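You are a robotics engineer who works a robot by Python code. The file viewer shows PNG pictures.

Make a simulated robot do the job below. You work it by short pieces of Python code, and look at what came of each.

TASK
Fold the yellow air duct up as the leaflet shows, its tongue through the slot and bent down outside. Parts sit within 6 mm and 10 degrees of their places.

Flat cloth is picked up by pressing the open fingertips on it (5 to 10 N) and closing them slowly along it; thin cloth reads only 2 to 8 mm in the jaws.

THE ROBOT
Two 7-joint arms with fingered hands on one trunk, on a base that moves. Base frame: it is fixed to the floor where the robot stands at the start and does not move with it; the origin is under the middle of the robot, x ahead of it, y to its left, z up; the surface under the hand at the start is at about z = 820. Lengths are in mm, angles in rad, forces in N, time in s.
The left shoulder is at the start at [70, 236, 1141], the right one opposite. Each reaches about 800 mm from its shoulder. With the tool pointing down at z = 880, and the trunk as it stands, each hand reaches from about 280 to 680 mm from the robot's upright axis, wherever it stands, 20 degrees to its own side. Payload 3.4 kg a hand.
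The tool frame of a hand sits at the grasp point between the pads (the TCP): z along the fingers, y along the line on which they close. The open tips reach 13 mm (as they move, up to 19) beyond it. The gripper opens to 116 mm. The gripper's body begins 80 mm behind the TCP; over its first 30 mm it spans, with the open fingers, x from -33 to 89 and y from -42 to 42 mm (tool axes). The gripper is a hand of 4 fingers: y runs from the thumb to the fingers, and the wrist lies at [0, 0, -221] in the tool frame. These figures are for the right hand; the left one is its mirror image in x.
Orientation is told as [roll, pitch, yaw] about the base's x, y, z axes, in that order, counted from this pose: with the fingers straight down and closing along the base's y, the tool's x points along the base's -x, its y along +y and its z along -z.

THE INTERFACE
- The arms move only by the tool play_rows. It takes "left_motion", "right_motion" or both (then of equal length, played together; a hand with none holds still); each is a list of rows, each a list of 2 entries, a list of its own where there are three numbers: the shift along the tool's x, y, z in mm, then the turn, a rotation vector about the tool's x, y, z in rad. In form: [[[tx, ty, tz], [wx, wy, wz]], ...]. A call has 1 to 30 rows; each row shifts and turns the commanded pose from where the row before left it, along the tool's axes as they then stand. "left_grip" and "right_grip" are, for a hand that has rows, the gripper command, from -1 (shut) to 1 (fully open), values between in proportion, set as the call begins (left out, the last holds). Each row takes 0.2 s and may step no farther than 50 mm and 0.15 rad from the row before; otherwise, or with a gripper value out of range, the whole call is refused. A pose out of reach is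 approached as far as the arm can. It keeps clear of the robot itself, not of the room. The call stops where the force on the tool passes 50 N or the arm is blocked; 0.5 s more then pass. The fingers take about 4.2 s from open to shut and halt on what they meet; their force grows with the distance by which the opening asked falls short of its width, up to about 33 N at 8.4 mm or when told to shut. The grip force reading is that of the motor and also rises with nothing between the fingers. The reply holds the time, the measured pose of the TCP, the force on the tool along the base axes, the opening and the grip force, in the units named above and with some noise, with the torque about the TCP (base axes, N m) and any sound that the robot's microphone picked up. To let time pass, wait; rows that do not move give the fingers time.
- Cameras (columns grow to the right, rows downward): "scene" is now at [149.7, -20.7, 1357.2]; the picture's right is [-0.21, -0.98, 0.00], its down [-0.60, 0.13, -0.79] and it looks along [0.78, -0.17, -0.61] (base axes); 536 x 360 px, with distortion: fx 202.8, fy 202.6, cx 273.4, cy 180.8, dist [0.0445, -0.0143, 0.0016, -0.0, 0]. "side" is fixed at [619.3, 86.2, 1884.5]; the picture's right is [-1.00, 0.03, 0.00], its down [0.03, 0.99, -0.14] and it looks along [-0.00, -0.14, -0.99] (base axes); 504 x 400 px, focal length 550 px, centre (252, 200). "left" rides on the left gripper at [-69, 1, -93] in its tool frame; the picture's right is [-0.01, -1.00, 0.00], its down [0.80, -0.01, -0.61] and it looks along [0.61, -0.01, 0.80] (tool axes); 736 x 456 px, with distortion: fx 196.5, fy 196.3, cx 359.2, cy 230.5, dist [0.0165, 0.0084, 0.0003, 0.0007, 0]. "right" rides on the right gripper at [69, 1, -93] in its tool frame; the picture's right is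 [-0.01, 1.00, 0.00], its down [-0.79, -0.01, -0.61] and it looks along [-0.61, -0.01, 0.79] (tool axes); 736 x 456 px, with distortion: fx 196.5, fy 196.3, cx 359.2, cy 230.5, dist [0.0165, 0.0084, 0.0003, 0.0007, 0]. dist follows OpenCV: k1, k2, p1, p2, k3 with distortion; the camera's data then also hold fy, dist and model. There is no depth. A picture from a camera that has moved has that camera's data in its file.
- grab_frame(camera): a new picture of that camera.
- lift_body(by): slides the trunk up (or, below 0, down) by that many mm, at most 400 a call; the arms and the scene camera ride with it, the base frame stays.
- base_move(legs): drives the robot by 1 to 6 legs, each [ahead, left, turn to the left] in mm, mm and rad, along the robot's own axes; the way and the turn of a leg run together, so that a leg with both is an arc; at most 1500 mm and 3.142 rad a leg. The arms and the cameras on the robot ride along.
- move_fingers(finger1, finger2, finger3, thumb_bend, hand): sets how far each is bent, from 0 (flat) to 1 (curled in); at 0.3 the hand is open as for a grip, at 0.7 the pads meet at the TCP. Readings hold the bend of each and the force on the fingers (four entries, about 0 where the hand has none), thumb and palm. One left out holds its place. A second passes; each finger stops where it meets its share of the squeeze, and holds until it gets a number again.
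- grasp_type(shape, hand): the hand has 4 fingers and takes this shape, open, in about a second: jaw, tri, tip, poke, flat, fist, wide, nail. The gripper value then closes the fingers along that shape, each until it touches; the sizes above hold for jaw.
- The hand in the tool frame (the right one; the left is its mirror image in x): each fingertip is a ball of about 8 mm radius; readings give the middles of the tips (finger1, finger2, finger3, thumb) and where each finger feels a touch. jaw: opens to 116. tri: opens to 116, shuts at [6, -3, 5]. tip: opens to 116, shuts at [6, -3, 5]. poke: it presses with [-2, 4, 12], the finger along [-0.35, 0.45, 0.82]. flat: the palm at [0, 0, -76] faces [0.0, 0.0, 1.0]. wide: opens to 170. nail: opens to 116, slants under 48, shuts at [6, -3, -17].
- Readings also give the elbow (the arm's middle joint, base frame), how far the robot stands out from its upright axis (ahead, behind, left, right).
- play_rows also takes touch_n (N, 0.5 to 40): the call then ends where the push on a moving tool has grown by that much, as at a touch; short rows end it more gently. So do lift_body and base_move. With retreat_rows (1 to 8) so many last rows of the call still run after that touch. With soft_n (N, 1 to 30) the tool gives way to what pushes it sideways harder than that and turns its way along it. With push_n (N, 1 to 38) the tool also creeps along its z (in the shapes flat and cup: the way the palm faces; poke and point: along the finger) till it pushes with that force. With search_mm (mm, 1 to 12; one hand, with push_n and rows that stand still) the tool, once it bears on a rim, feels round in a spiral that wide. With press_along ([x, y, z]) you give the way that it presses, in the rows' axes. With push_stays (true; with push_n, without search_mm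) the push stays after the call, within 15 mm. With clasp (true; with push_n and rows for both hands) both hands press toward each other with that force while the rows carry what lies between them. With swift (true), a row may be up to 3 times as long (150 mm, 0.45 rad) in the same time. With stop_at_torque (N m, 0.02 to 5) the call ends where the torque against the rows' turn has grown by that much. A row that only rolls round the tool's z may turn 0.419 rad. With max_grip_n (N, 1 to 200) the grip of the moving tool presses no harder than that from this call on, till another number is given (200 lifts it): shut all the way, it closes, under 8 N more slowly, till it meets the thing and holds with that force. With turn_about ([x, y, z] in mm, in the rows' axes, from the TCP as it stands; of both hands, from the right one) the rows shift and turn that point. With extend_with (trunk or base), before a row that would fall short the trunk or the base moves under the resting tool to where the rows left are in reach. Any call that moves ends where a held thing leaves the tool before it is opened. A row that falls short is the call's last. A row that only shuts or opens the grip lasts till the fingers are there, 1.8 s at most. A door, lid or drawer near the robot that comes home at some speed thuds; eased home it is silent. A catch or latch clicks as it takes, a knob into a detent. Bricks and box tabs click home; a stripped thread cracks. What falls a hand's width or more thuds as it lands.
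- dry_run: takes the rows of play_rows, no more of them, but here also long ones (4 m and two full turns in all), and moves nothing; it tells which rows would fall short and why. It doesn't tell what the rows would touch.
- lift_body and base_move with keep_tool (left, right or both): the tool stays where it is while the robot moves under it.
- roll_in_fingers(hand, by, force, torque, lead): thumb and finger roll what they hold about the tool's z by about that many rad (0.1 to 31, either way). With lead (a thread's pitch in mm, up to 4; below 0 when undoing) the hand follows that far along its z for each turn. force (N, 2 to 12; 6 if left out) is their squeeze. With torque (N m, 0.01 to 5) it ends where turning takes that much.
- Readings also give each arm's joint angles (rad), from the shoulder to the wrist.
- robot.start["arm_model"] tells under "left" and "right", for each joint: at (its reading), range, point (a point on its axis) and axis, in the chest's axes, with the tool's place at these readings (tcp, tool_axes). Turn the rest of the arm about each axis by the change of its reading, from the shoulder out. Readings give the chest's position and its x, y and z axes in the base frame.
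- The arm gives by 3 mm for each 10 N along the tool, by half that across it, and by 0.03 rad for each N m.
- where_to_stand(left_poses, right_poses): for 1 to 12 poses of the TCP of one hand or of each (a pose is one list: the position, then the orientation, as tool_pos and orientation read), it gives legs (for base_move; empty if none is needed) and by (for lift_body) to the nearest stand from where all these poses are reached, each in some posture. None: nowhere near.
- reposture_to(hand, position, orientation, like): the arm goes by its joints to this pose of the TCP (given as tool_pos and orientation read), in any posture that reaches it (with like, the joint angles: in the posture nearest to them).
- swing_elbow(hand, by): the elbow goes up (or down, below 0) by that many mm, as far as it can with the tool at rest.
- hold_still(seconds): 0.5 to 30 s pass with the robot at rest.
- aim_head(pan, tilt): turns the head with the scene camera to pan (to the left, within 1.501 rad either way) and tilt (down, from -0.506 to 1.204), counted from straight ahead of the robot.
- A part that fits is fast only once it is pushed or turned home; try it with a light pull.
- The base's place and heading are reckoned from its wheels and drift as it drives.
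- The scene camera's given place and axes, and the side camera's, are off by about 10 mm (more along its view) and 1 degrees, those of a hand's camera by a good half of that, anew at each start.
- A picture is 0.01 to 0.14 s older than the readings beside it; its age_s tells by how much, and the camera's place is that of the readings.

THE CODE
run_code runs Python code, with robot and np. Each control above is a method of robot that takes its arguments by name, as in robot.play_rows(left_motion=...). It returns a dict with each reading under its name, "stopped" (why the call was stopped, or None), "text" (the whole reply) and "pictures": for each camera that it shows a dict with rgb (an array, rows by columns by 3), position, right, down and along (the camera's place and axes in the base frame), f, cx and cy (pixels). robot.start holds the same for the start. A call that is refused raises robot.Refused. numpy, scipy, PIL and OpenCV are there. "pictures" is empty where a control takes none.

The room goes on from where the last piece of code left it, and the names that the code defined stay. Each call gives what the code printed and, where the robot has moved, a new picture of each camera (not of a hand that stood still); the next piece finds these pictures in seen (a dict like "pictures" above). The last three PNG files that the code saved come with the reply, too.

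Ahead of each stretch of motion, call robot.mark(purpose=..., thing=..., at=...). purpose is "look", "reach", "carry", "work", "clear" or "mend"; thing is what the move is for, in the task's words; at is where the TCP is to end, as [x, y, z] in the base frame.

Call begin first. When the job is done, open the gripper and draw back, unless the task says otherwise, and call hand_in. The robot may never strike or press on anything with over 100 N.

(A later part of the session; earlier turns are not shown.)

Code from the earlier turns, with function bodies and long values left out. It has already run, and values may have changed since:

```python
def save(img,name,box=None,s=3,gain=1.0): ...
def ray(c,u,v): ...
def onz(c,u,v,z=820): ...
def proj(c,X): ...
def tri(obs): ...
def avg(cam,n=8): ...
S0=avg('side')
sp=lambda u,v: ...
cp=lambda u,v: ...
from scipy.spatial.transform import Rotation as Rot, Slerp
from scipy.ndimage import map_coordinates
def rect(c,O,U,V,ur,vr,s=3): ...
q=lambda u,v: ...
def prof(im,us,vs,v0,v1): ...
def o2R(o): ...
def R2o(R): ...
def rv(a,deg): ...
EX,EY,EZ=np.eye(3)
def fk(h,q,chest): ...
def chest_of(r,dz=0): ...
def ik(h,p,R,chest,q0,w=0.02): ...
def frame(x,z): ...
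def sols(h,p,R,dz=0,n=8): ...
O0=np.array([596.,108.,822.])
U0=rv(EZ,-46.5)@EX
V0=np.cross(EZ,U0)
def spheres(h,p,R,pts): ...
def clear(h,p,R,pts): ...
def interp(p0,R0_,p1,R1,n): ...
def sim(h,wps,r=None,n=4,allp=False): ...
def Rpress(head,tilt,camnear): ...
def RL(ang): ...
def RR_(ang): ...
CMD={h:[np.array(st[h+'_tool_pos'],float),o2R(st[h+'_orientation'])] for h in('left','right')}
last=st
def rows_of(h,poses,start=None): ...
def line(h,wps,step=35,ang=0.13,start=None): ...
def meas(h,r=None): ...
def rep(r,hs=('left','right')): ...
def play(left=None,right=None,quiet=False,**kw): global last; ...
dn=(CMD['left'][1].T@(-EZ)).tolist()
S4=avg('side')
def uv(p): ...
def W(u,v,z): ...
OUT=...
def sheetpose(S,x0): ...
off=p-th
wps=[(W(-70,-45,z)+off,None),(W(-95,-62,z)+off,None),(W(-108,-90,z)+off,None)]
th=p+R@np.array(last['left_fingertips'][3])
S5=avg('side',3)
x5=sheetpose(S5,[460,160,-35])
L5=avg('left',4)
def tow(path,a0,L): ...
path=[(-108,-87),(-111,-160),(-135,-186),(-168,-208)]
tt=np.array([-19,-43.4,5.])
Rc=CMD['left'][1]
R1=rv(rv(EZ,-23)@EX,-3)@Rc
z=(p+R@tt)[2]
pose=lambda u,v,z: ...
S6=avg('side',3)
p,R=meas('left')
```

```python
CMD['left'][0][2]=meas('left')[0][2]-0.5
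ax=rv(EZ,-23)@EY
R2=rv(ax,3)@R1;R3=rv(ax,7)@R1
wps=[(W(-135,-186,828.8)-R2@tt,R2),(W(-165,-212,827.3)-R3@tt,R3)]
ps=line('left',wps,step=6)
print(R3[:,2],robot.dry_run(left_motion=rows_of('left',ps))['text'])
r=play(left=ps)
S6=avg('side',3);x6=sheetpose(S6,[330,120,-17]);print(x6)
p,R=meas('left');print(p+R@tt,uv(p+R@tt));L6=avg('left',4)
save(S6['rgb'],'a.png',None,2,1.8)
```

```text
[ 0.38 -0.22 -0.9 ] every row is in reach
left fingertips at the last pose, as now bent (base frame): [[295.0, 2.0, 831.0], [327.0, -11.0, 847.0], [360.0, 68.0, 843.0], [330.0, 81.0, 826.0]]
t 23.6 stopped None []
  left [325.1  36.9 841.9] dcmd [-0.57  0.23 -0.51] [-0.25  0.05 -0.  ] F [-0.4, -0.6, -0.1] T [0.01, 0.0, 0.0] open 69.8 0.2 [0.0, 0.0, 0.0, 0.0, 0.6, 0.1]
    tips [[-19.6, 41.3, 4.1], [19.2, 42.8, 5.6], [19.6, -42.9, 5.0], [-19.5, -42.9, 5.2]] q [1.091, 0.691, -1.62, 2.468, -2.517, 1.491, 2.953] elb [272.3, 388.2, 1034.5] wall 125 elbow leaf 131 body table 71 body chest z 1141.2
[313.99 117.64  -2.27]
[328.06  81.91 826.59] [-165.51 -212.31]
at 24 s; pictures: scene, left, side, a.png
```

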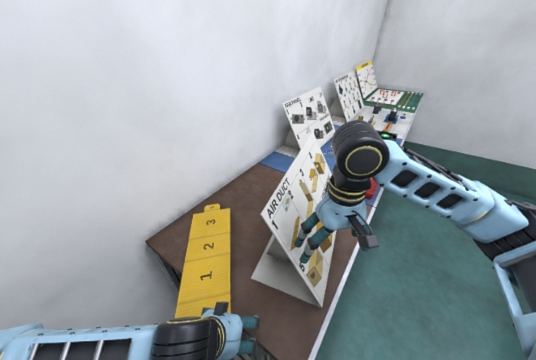

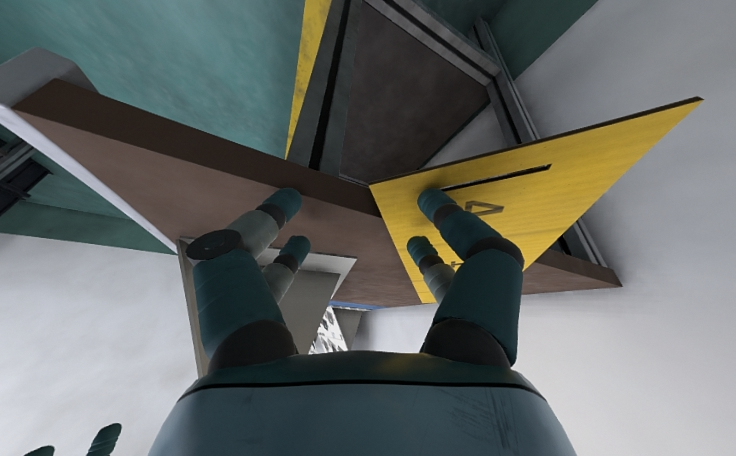

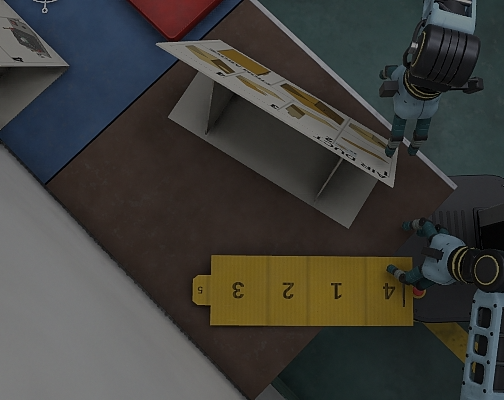

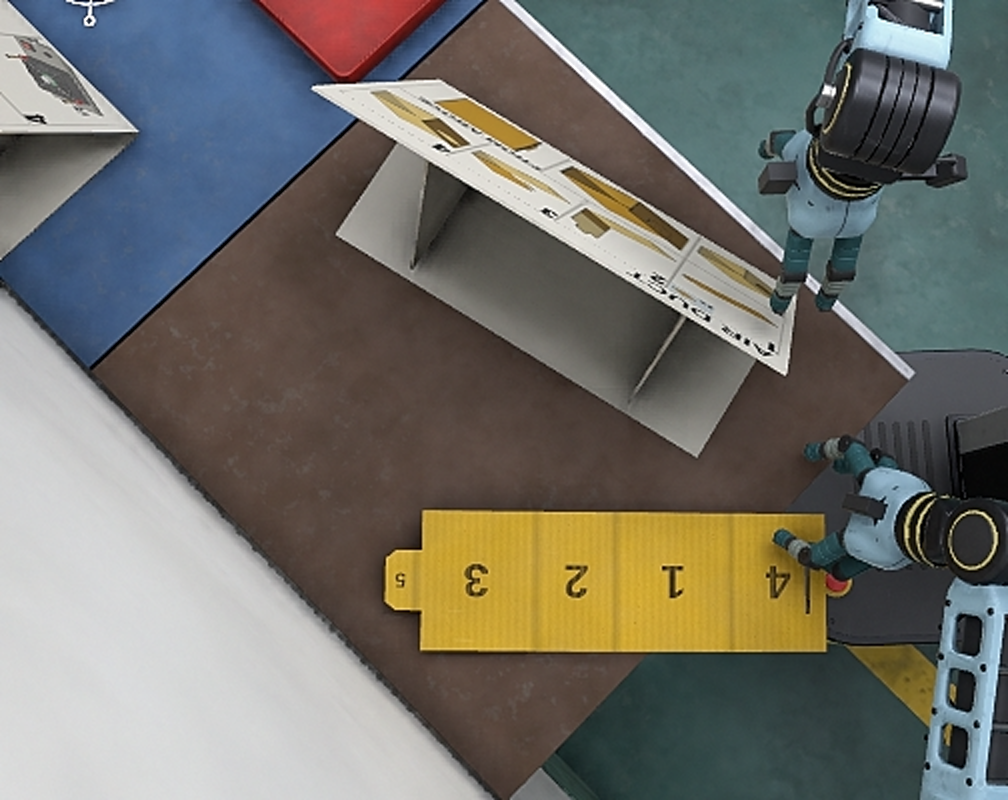

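```python
p0,Rc=CMD['left']
robot.mark(purpose='reach',thing='panel 4 of the air duct, left edge',at=[368,154,822])
r=play(left=line('left',[(p0+[0,0,7],None)],step=2.4)+[(p0+[0,0,14],Rc)],quiet=True)
S7=avg('side',4);x7=sheetpose(S7,x6);print(x7);L7=avg('left',4)
hd=x7[2];Us=rv(EZ,hd)@EX;Vs=np.cross(EZ,Us);Os=np.array([x7[0]-4,x7[1]-7.3,822.3])
Pg=Os+56.5*Us+(65.3-19)*Vs;Rg=frame(Us,-Vs);print(Pg)
def bez(p0,R0_,c,p1,R1,n):
    d=Rot.from_matrix(R1@R0_.T).as_rotvec();out=[]
    for k in range(1,n+1):
        t=k/n;out.append(((1-t)**2*p0+2*t*(1-t)*np.array(c)+t*t*np.array(p1),Rot.from_rotvec(d*t).as_matrix()@R0_))
    return out
ps=bez(*CMD['left'],[325,225,875],Pg+8*Vs,Rg,16)
for p,R in ps:
    ds=[]
    for t in([19,43,5],[-19,43,5],[19,-43,5],[-19,-43,5],[19,-33,5],[19,33,5]):
        X=p+R@t-Os;ds.append(np.linalg.norm([max(-X@Us,0),max(abs(X@Vs)-65.3,0),X[2]])-8)
    print(round(min(ds)),end=' ')
sim('left',[('mid',*ps[7],0),('3/4',*ps[11],0),('end',*ps[-1],0)],r=last)
print(robot.dry_run(left_motion=rows_of('left',ps))['text'])
im,us,vs=rect(L7,Os+[0,0,1],Us,Vs,(-30,250),(-90,90),4);save(im,'b.png',None,1,1.2)
```

```text
[312.74 117.64  -2.29]
[367.05 154.35 822.3 ]
9 7 4 1 -2 -5 -1 4 4 4 4 5 7 12 18 25 mid [336. 162. 857.] [-0.41  1.34 -0.04  2.26 -1.22  0.81  1.61] err 0.0 0.0 elb [  70.  501. 1071.] wall 138 wrist leaf 284 body table 133 body
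3/4 [349. 178. 844.] [-0.23  1.04 -0.17  1.88 -0.93  1.16  1.34] err 0.0 0.0 elb [ 64. 469. 997.] wall 76 wrist leaf 326 body table 122 body
end [367. 162. 822.] [-0.01  0.76 -0.34  1.47 -0.78  1.43  1.25] err 0.0 0.0 elb [ 95. 416. 936.] wall 57 wrist leaf 339 body table 89 body
left hand would fall short: row 1, 2, 3, 4, 5, 6, 7 (row 1: joint 4 at its end (1 is at the shoulder); short by 11.0 mm and 0.035 rad; another posture of the arm reaches the last pose; with extend_with the robot looks for a place from which the rows are in reach)
left fingertips at the last pose, as now bent (base frame): [[348.0, 158.0, 863.0], [386.0, 156.0, 864.0], [386.0, 156.0, 778.0], [348.0, 157.0, 778.0]]
at 25 s; pictures: scene, left, side, b.png
```

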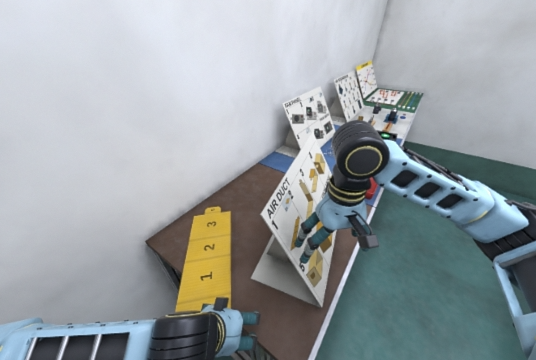

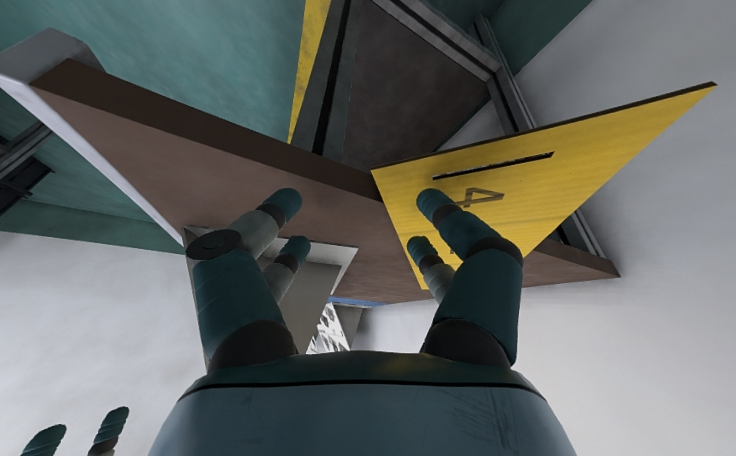

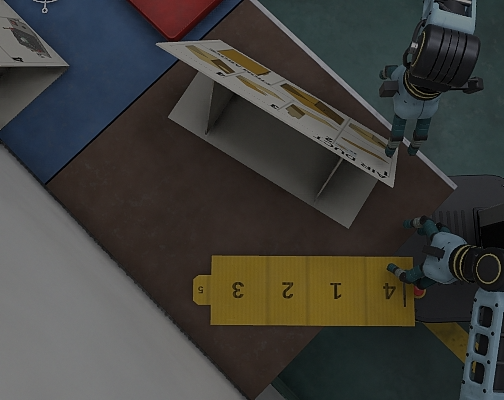

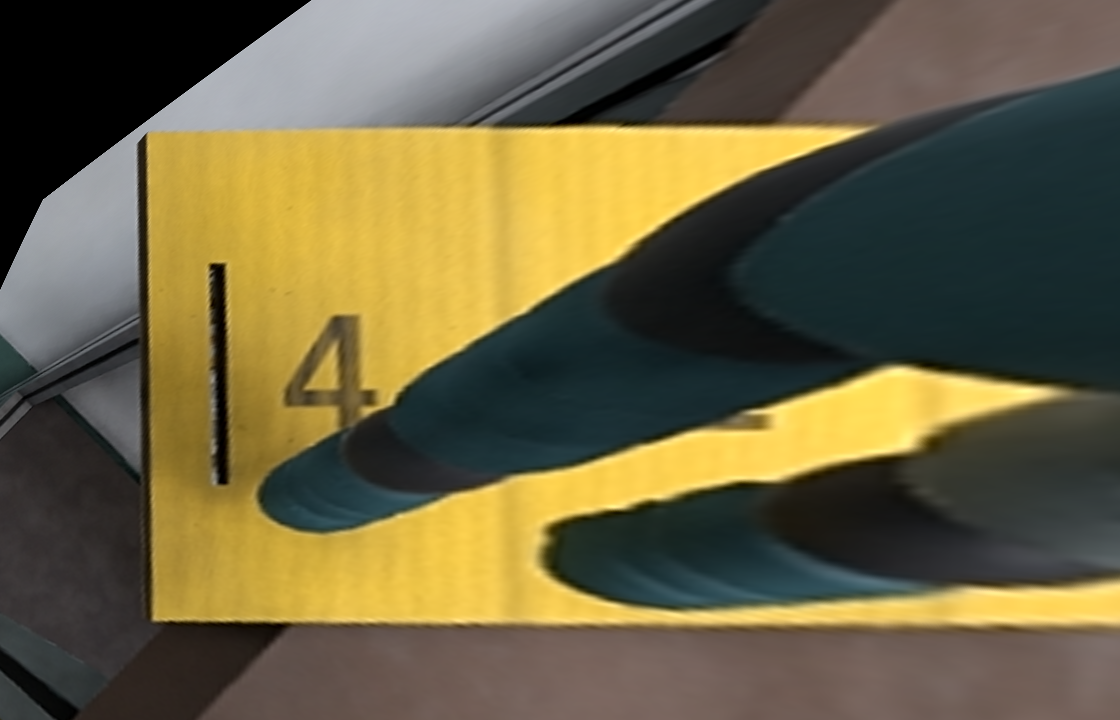

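```python
def bez3(p0,R0_,c1,c2,p1,R1,n,rf=lambda t:t):
    d=Rot.from_matrix(R1@R0_.T).as_rotvec();out=[]
    for k in range(1,n+1):
        t=k/n;out.append(((1-t)**3*p0+3*t*(1-t)**2*np.array(c1)+3*t*t*(1-t)*np.array(c2)+t**3*np.array(p1),Rot.from_rotvec(d*rf(t)).as_matrix()@R0_))
    return out
ps=bez3(*CMD['left'],[400,140,885],[370,240,865],Pg+8*Vs,Rg,16)
dd=[]
for p,R in ps:
    ds=[]
    for t in([19,43,5],[-19,43,5],[19,-43,5],[-19,-43,5],[19,-58,-35],[-19,-58,-35]):
        X=p+R@t-Os;ds.append(np.linalg.norm([max(-X@Us,0),max(abs(X@Vs)-65.3,0),X[2]])-(8 if t[2]>0 else 13))
    dd.append(round(min(ds)))
print(dd)
sim('left',[('1/4',*ps[3],0),('mid',*ps[7],0),('3/4',*ps[11],0),('7/8',*ps[13],0),('end',*ps[-1],0)],r=last)
txt=robot.dry_run(left_motion=rows_of('left',ps))['text'];print(txt)
if min(dd)>=9 and txt.startswith('every'):
    r=play(left=ps)
    L8=avg('left',6);save(np.rot90(L8['rgb'],-1),'a.png',None,1.8)
```

```text
[12, 12, 11, 9, 7, 4, 6, 12, 17, 20, 21, 21, 21, 22, 27, 35]
1/4 [364. 111. 869.] [ 1.    1.27 -1.35  2.42 -1.92  0.87  2.4 ] err 0.0 0.0 elb [ 163.  489. 1089.] wall 135 elbow leaf 200 body table 107 body
mid [375. 167. 866.] [ 0.86  1.46 -1.3   2.13 -0.97  0.72  1.5 ] err 0.0 0.0 elb [ 119.  504. 1109.] wall 105 wrist leaf 280 body table 119 body
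3/4 [372. 190. 850.] [ 0.7   1.36 -1.29  1.79 -0.41  0.98  1.01] err 0.0 0.0 elb [ 130.  497. 1082.] wall 51 wrist leaf 333 body table 117 body
7/8 [369. 183. 837.] [ 0.62  1.25 -1.29  1.63 -0.26  1.12  0.91] err 0.0 0.0 elb [ 142.  486. 1054.] wall 46 wrist leaf 343 body table 107 body
end [367. 162. 822.] [ 0.56  1.09 -1.3   1.47 -0.16  1.24  0.86] err 0.0 0.0 elb [ 157.  465. 1018.] wall 57 wrist leaf 339 body table 89 body
every row is in reach
left fingertips at the last pose, as now bent (base frame): [[348.0, 158.0, 863.0], [386.0, 156.0, 864.0], [386.0, 156.0, 778.0], [348.0, 157.0, 778.0]]
at 25 s; pictures: scene, side
```

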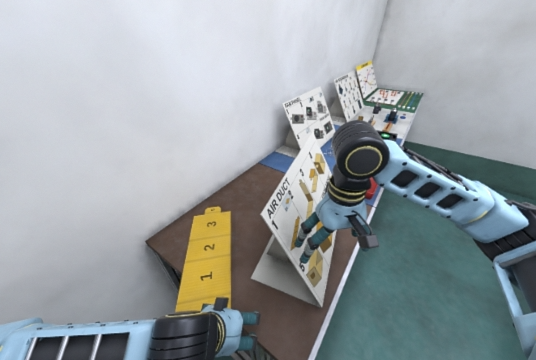

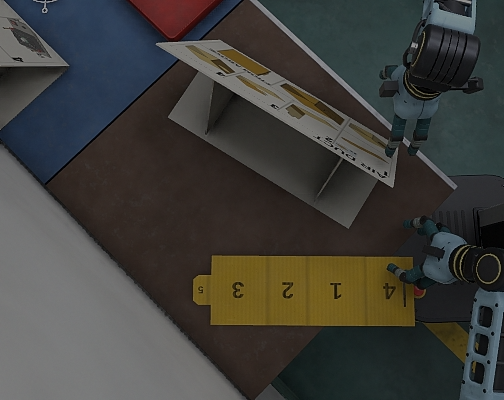

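```python
ps=bez3(*CMD['left'],[405,145,910],[350,235,865],Pg+8*Vs,Rg,16)
dd=[]
for p,R in ps:
    ds=[]
    for t in([19,43,5],[-19,43,5],[19,-43,5],[-19,-43,5],[19,-58,-35],[-19,-58,-35]):
        X=p+R@t-Os;ds.append(np.linalg.norm([max(-X@Us,0),max(abs(X@Vs)-65.3,0),X[2]])-(8 if t[2]>0 else 13))
    dd.append(round(min(ds)))
print(dd)
txt=robot.dry_run(left_motion=rows_of('left',ps))['text'];print(txt)
if min(dd)>=9 and txt.startswith('every'):
    r=play(left=ps)
    L8=avg('left',6);save(np.rot90(L8['rgb'],-1),'a.png',None,1.8)
```

```text
[16, 19, 20, 20, 18, 15, 14, 15, 18, 19, 19, 18, 18, 20, 27, 35]
every row is in reach
left fingertips at the last pose, as now bent (base frame): [[348.0, 158.0, 863.0], [386.0, 156.0, 864.0], [386.0, 156.0, 778.0], [348.0, 157.0, 778.0]]
t 28.9 stopped None []
  left [367.8 161.8 821.6] dcmd [ 0.43 -0.54 -0.7 ] [-0.3   0.07  0.37] F [-0.2, -0.5, -0.3] T [-0.01, 0.01, 0.03] open 68.9 0.2 [0.0, 0.0, 0.0, 0.0, 0.0, 0.0]
    tips [[-19.6, 41.3, 4.1], [19.2, 42.8, 5.6], [19.6, -42.9, 5.0], [-19.5, -42.9, 5.2]] q [0.682, 1.103, -1.47, 1.48, -0.072, 1.225, 0.798] elb [165.1, 468.1, 1028.2] wall 60 wrist leaf 339 body table 89 body chest z 1141.8
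at 29 s; pictures: scene, left, side, a.png
```

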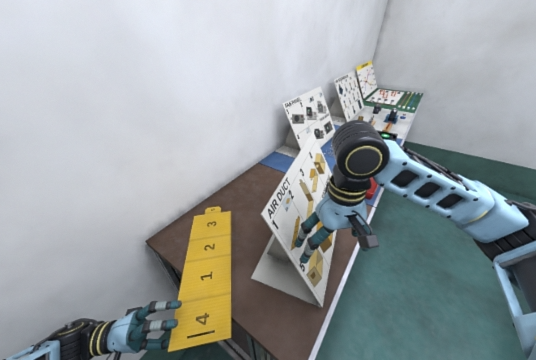

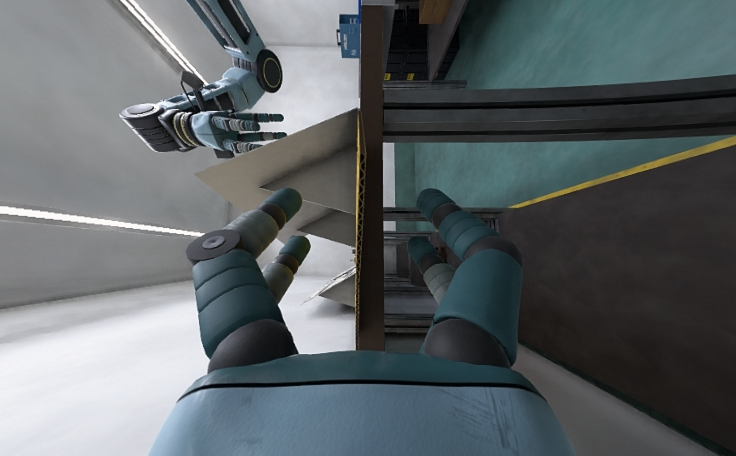

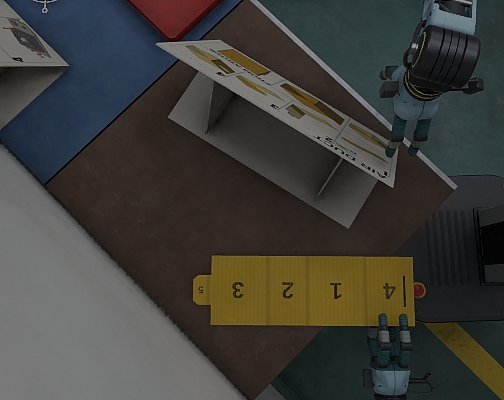

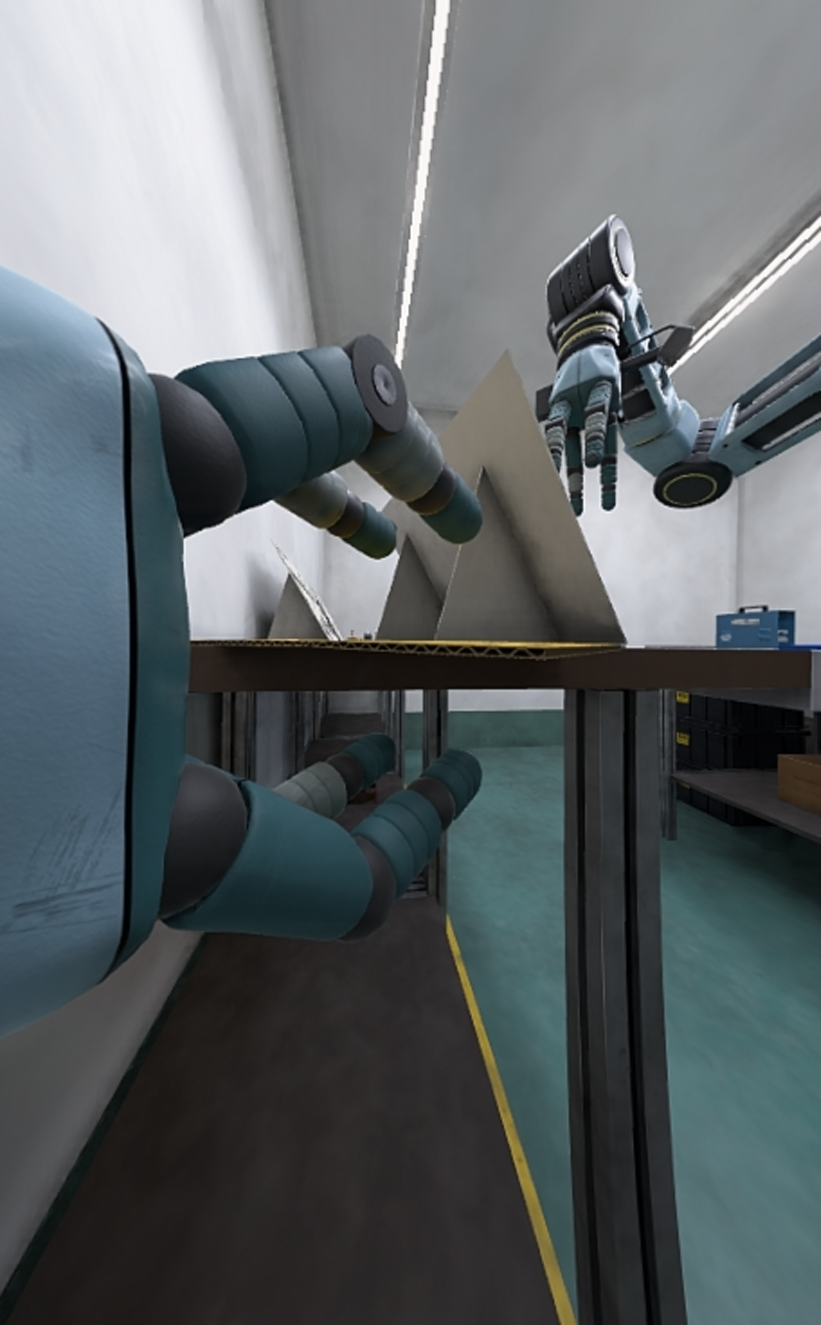

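```python
S8=avg('side',8);save(S8['rgb'],'a.png',(345,285,445,365),10,2.0)
save(L8['rgb'],'b.png',(250,90,470,290),5,1.5)
p,R=meas('left')
for t in last['left_fingertips'][:2]:
    X=p+R@np.array(t);print(X,(proj(S8,X+[4,7.3,0])-[345,285]+.5)*10)
def camtool(c,h,r=None):
    p,R=meas(h,r);return R.T@(np.array(c['position'])-p),R.T@np.array([c['right'],c['down'],c['along']]).T
print(camtool(L8,'left'))
for t in last['left_fingertips']: print((proj(L8,p+R@np.array(t))-[250,90]+.5)*5)
print((proj(L8,[Os+65.3*Vs,Os-65.3*Vs,Os+93*Us+65.3*Vs])-[250,90]+.5)*5)
```

```text
[348.12 158.57 862.94] [[555.49 343.06]]
[386.85 155.78 864.41] [[344.06 335.19]]
(array([-69.68,  -1.78, -93.62]), array([[-0.01,  0.8 ,  0.6 ],
       [-1.  , -0.01, -0.  ],
       [ 0.  , -0.6 ,  0.8 ]]))
[[152.09 526.85]]
[[212.45 782.49]]
[[848.36 792.34]]
[[916.45 529.43]]
[[514.47 173.47]
 [539.17  37.63]
 [522.41 966.41]]
at 29 s; pictures: a.png, b.png
```

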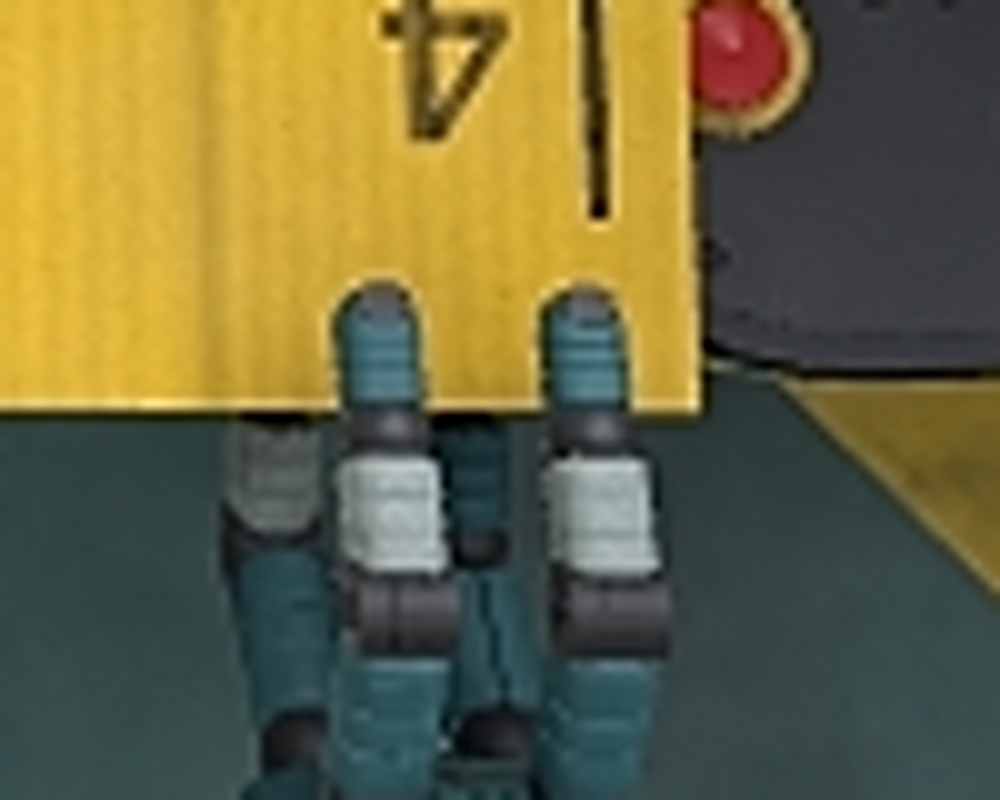

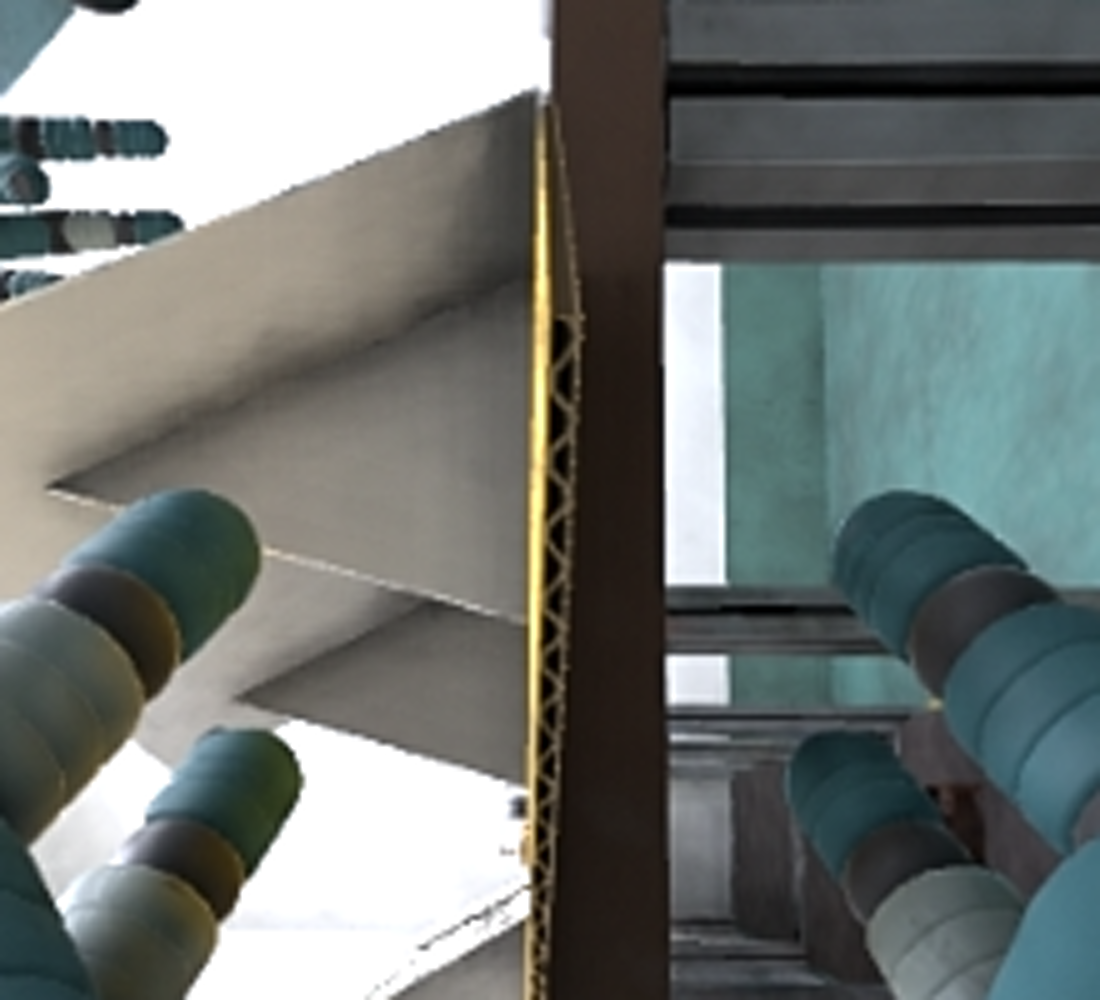

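```python
Pg=CMD['left'][0]+5*Us-4*Vs+[0,0,-0.3]
ps=line('left',[(Pg,Rg)],step=3)
r=play(left=ps+[ps[-1]]*11,left_grip=-1)
print(r['text'][:600])
L9=avg('left',6);save(L9['rgb'],'b.png',(250,90,470,290),5,1.5)
S9=avg('side',8);save(S9['rgb'],'a.png',(345,285,445,365),10,2.0);print(sheetpose(S9,x7))
```

```text
t 32.2 stopped None []
  left [373.1 158.  820.8] dcmd [ 0.89 -0.14 -1.2 ] [-0.18  0.06  0.25] F [-0.3, 0.1, 0.4] T [0.0, 0.0, -0.03] open 0.0 33.3 [32.5, 30.3, 30.5, 0.0, 32.3, 0.1]
    tips [[-19.5, 7.3, 4.3], [18.6, 7.1, 3.3], [18.9, -5.1, 3.9], [-18.7, -5.2, 3.7]] q [0.689, 1.091, -1.468, 1.475, -0.075, 1.218, 0.808] elb [168.1, 465.2, 1026.2] wall 59 wrist leaf 335 body table 82 body chest z 1141.8
t: 32.2
left_tool_pos: [373.1, 158.0, 820.8]
left_orientation: [1.574, -0.001, 3.106]
left_contact_force: [-0.3, 0.1, 0.4]
left_mean force: [0.02, 0.05, -0.04]
left_torque: [0.0, 0.0, -0.03]
left_opening: 0.0
left_finger_force: 33.3
left_shape: jaw
left_bend: [0.71, 0.71, 0.71, 0.72]
left_finger forces: [32.5, 30.3, 30.5, 0.0, 32.3, 0.1]
left_fingertips: [[-19.5, 7.3, 4.3], [18.6, 7.1, 3.3], [18.9, -5.1, 3.9], [-18.7, -5.2, 3.7]]
left_touch: [[-19.3, 2.9, 5.3], [19.4, 2.0, 3.5], [18.9, -1.0, 3.8], [-18.8, -0.7, 4.6]]
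left_joint angles: [0.689, 1.091, -1.468, 1.475, -0.075, 1.218, 0.808]
left_e
[312.49 117.66  -2.06]
at 32 s; pictures: scene, left, side, b.png, a.png
```

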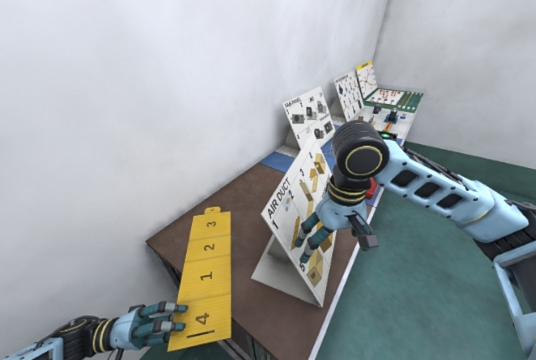

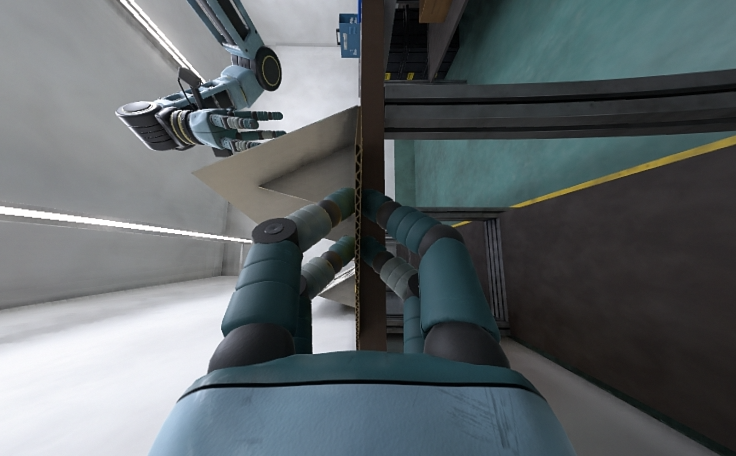

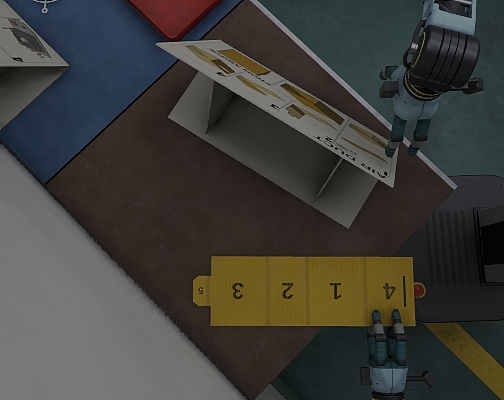

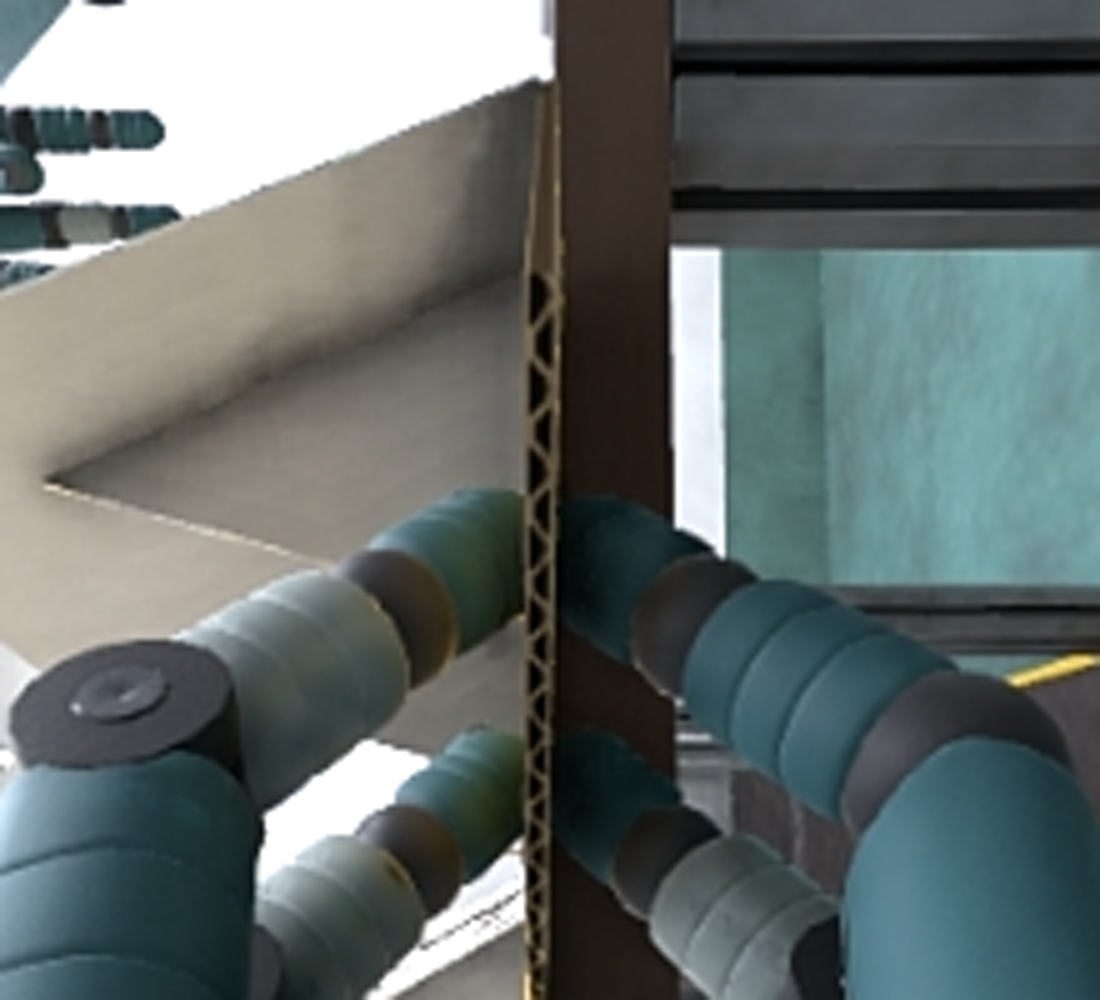

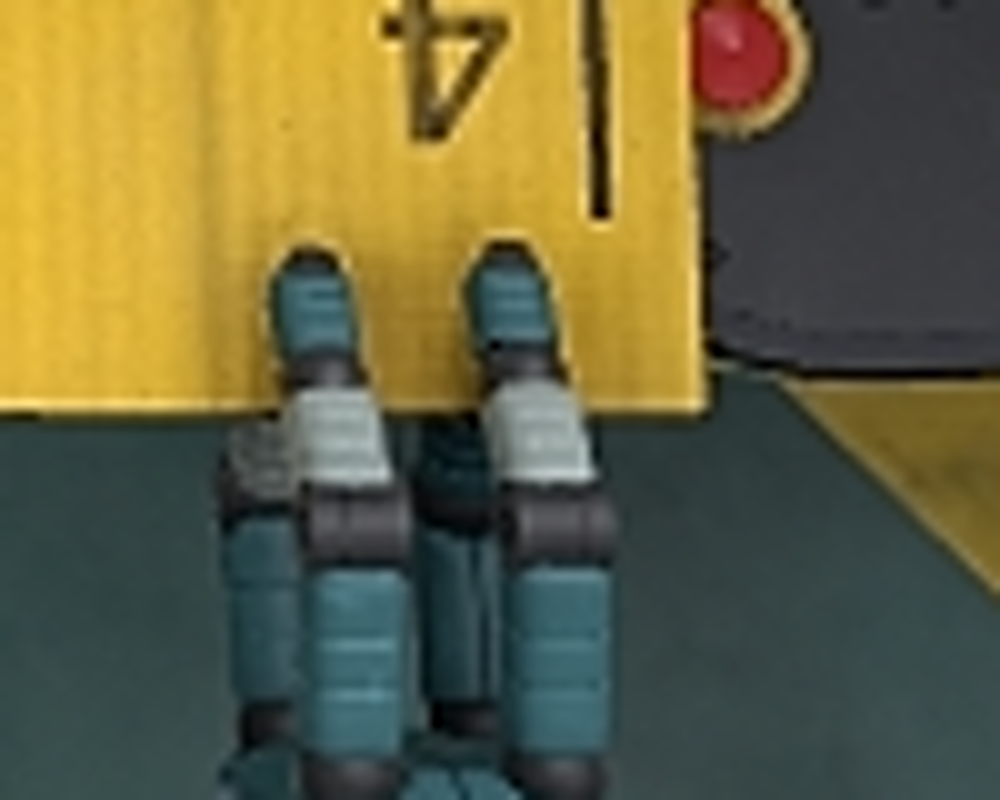

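```python
G9=(meas('left'),sheetpose(S9,x7))
robot.mark(purpose='carry',thing='yellow air duct sheet, up between both hands',at=[340,75,1220])
def lift(by,**kw):
    global last
    b={h:meas(h) for h in CMD}
    last=robot.lift_body(by=by,**kw)
    for h in CMD:
        if kw.get('keep_tool') not in(h,'both'): CMD[h][0]=CMD[h][0]+[0,0,by]
    rep(last);return last
r=lift(70)
save(avg('scene',4)['rgb'],'a.png',(60,150,330,360),4)
```

```text
t 33.5 stopped None []
  left [372.1 157.9 889.8] dcmd [-0.11 -0.24 -2.2 ] [-0.18  0.06  0.37] F [-0.2, 0.2, 0.2] T [0.01, 0.05, 0.03] open 0.0 32.9 [32.6, 30.1, 31.0, 0.1, 32.1, 0.0]
    tips [[-18.4, 5.5, 5.2], [18.6, 7.1, 3.3], [18.9, -5.1, 3.9], [-18.7, -5.2, 3.7]] q [0.684, 1.086, -1.463, 1.466, -0.079, 1.22, 0.808] elb [167.8, 463.7, 1092.6] wall 59 wrist leaf 307 body table 100 body chest z 1212.1
  right [ 367.2 -184.8 1077.2] dcmd [0.4 0.  1. ] [-0.11 -0.    0.  ] F [0.1, 0.2, 0.1] T [0.0, 0.02, -0.01] open 115.8 0.1 [0.1, 0.1, 0.1, 0.1, 0.0, 0.1]
    tips [[18.5, 65.9, 4.4], [-18.7, 66.3, 4.7], [-18.7, -65.6, 4.5], [18.9, -66.1, 4.8]] q [1.239, 0.901, -0.911, 2.208, 1.641, -2.009, -0.316] elb [250.9, -432.4, 1168.6] wall 457 wrist leaf 111 body table 305 body chest z 1212.1
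at 34 s; pictures: scene, right, left, side, a.png
```

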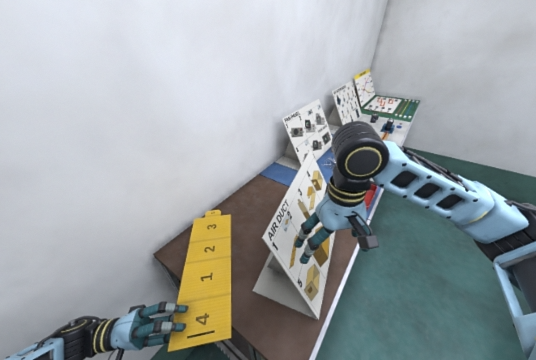

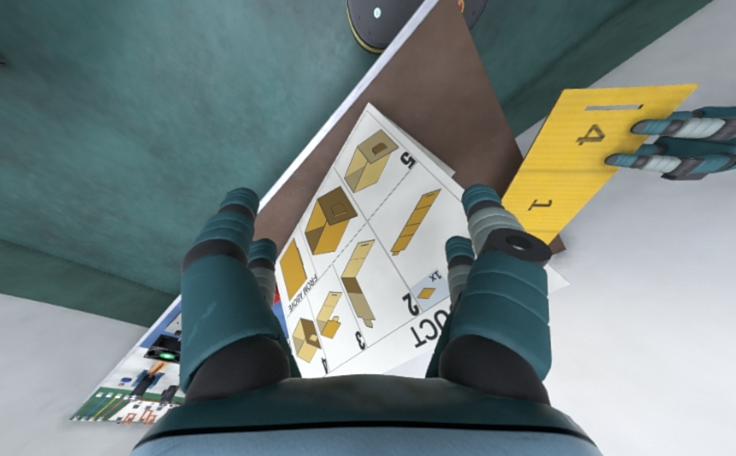

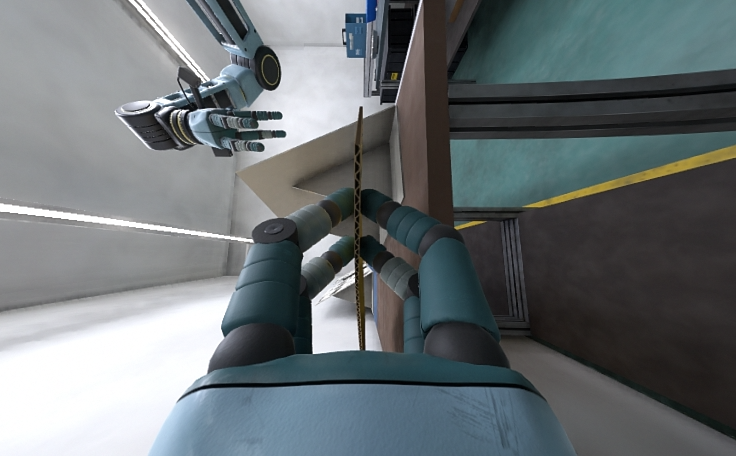

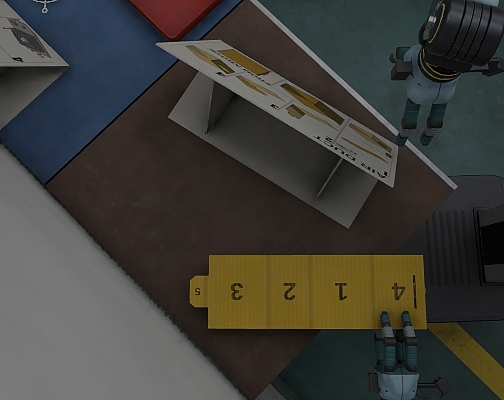

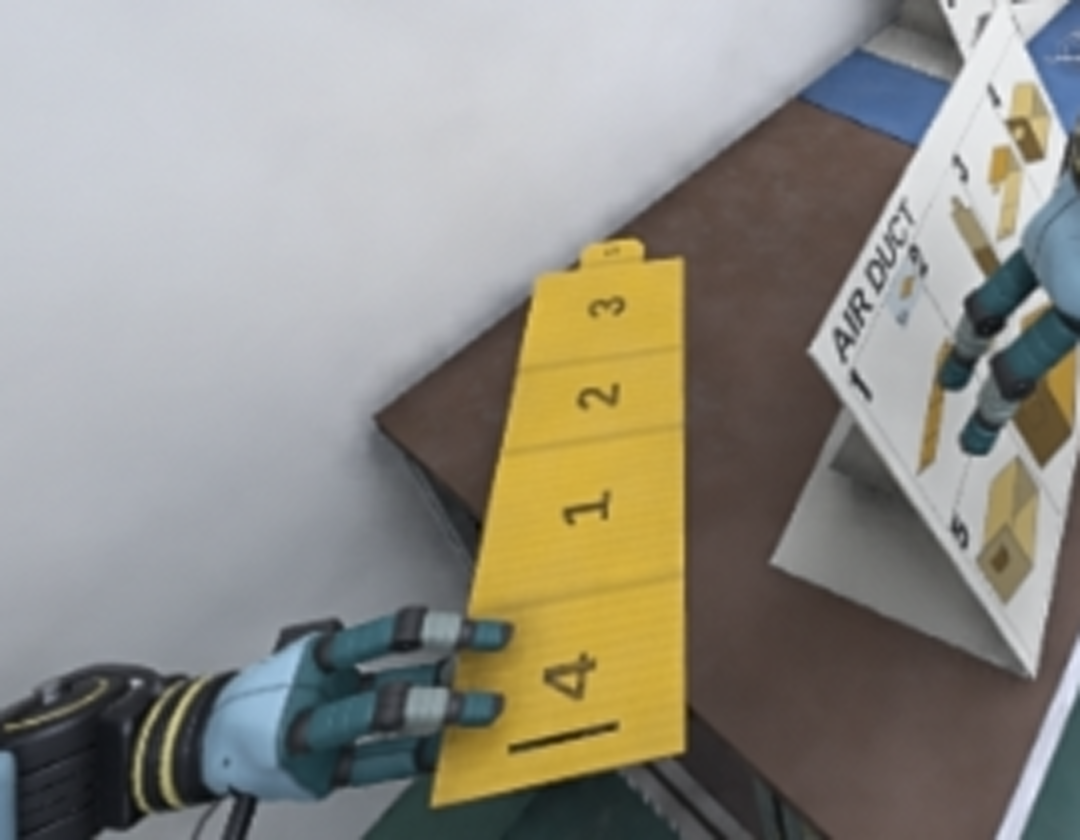

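```python
r=lift(200)
PSI=-10.;Uh=rv(EZ,PSI)@EX;Vh=np.cross(EZ,Uh);PL=np.array([335,70,1225.])
G=dict(dL=36.,vL=45.3,dR=52.,vR=45.3,L1=111.5,L2=74.3)
H41=PL+G['dL']*Uh-G['vL']*Vh
dirv=lambda a:np.cos(np.radians(a))*Uh+np.sin(np.radians(a))*EZ
def chain(a4,a2,a3,base=0):
    d4=dirv(base+180-a4);h12=H41+G['L1']*dirv(base);h23=h12+G['L2']*dirv(base+a2);d3=dirv(base+a2+a3)
    return (H41+G['dL']*d4+G['vL']*Vh,frame(-d4,-Vh)),(h23+G['dR']*d3-G['vR']*Vh,frame(-d3,Vh))
seq=[(0,0,0),(0,55,0),(0,115,0),(0,90,55),(0,90,115),(0,90,90)]
pR,RRr=chain(0,0,0)[1];preR=pR-45*Vh
q,e,a,pts=ik('right',preR,RRr,chest_of(last),np.array([1.1,.5,-1.1,.9,-.5,1.3,1.2]));print(preR,q,e,a,pts[3]);qlike=q
for s_ in seq:
    p,R=chain(*s_)[1];q,e,a,pts=ik('right',p,R,chest_of(last),q);print(s_,p.round(),q,round(e,1),pts[3].round(),clear('right',p,R,pts))
q0=np.array(last['right_joint angles'])
for t in np.linspace(0,1,9):
    p,R,pts=fk('right',q0+(qlike-q0)*t,chest_of(last));print(p.round(),R[:,2],clear('right',p,R,pts))
```

```text
t 36.5 stopped None []
  left [ 371.3  158.5 1090.1] dcmd [-0.91  0.36 -1.9 ] [-0.18  0.06  0.37] F [0.4, -1.1, 0.1] T [0.03, 0.1, 0.02] open 0.0 33.3 [32.5, 30.7, 31.7, 0.0, 31.8, 0.0]
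    tips [[-18.4, 5.5, 5.2], [18.6, 7.1, 3.3], [18.9, -5.1, 3.9], [-18.7, -5.2, 3.7]] q [0.684, 1.089, -1.464, 1.471, -0.077, 1.218, 0.806] elb [168.5, 466.5, 1294.6] wall 59 wrist leaf 255 body table 250 body chest z 1409.9
  right [ 367.8 -185.9 1275.4] dcmd [ 1.  -1.1 -0.8] [0. 0. 0.] F [-0.2, 0.3, 1.0] T [0.02, 0.04, 0.01] open 115.8 0.0 [0.0, 0.0, 0.0, 0.0, 0.1, 0.1]
    tips [[18.5, 65.9, 4.4], [-18.7, 66.3, 4.7], [-18.7, -65.6, 4.5], [18.9, -66.1, 4.8]] q [1.243, 0.902, -0.913, 2.208, 1.644, -2.009, -0.316] elb [253.1, -438.1, 1366.4] wall 456 wrist leaf 268 body table 503 body chest z 1409.9
[ 581.09 -111.08 1225.  ] [ 0.91  0.74 -1.07  1.15 -0.35  1.07  1.38] 0.0006668800067732782 0.00026369303929494963 [ 252.89 -400.95 1286.76]
(0, 0, 0) [ 589.  -67. 1225.] [ 0.94  0.65 -1.09  1.14 -0.38  0.99  1.39] 0.0 [ 267. -380. 1282.] wall 301 body leaf 88 body table 344 wrist
(0, 55, 0) [ 536.  -57. 1328.] [ 0.86  0.84 -0.87  1.64 -0.59  0.81  0.82] 0.0 [ 234. -425. 1295.] wall 333 body leaf 166 cam table 427 cam
(0, 115, 0) [ 412.  -36. 1339.] [ 0.43  1.01 -0.55  2.21 -0.83  0.59  0.02] 0.0 [ 158. -460. 1277.] wall 408 body leaf 176 cam table 432 cam
(0, 90, 55) [ 423.  -37. 1329.] [ 0.36  0.91 -0.47  2.16 -0.94  0.68 -0.47] 0.0 [ 157. -444. 1252.] wall 393 cam leaf 185 cam table 433 fore
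(0, 90, 115) [ 418.  -37. 1277.] [ 0.14  0.73 -0.34  2.1  -1.09  0.82 -1.58] 0.0 [ 128. -410. 1205.] wall 392 cam leaf 154 body table 386 fore
(0, 90, 90) [ 413.  -36. 1299.] [ 0.21  0.83 -0.4   2.16 -1.02  0.73 -1.12] 0.0 [ 137. -431. 1227.] wall 391 cam leaf 175 body table 408 fore
[ 366. -185. 1275.] [-0. -0. -1.] wall 456 wrist leaf 268 body table 503 body
[ 466. -139. 1272.] [ 0.27  0.25 -0.93] wall 398 body leaf 238 body table 493 body
[ 567. -125. 1291.] [ 0.57  0.38 -0.73] wall 345 body leaf 229 body table 492 body
[ 647. -133. 1323.] [ 0.79  0.41 -0.45] wall 310 body leaf 231 body table 486 elbow
[ 694. -145. 1354.] [ 0.88  0.44 -0.16] wall 292 body leaf 232 body table 476 elbow
[ 706. -145. 1369.] [0.84 0.53 0.08] wall 287 body leaf 223 body table 460 fore
[ 688. -130. 1354.] [0.7  0.69 0.2 ] wall 291 body leaf 194 wrist table 429 wrist
[ 645. -113. 1303.] [0.47 0.87 0.16] wall 306 body leaf 150 body table 387 wrist
[ 581. -111. 1225.] [0.17 0.98 0.  ] wall 338 body leaf 94 body table 344 wrist
at 36 s; pictures: scene, right, left, side
```

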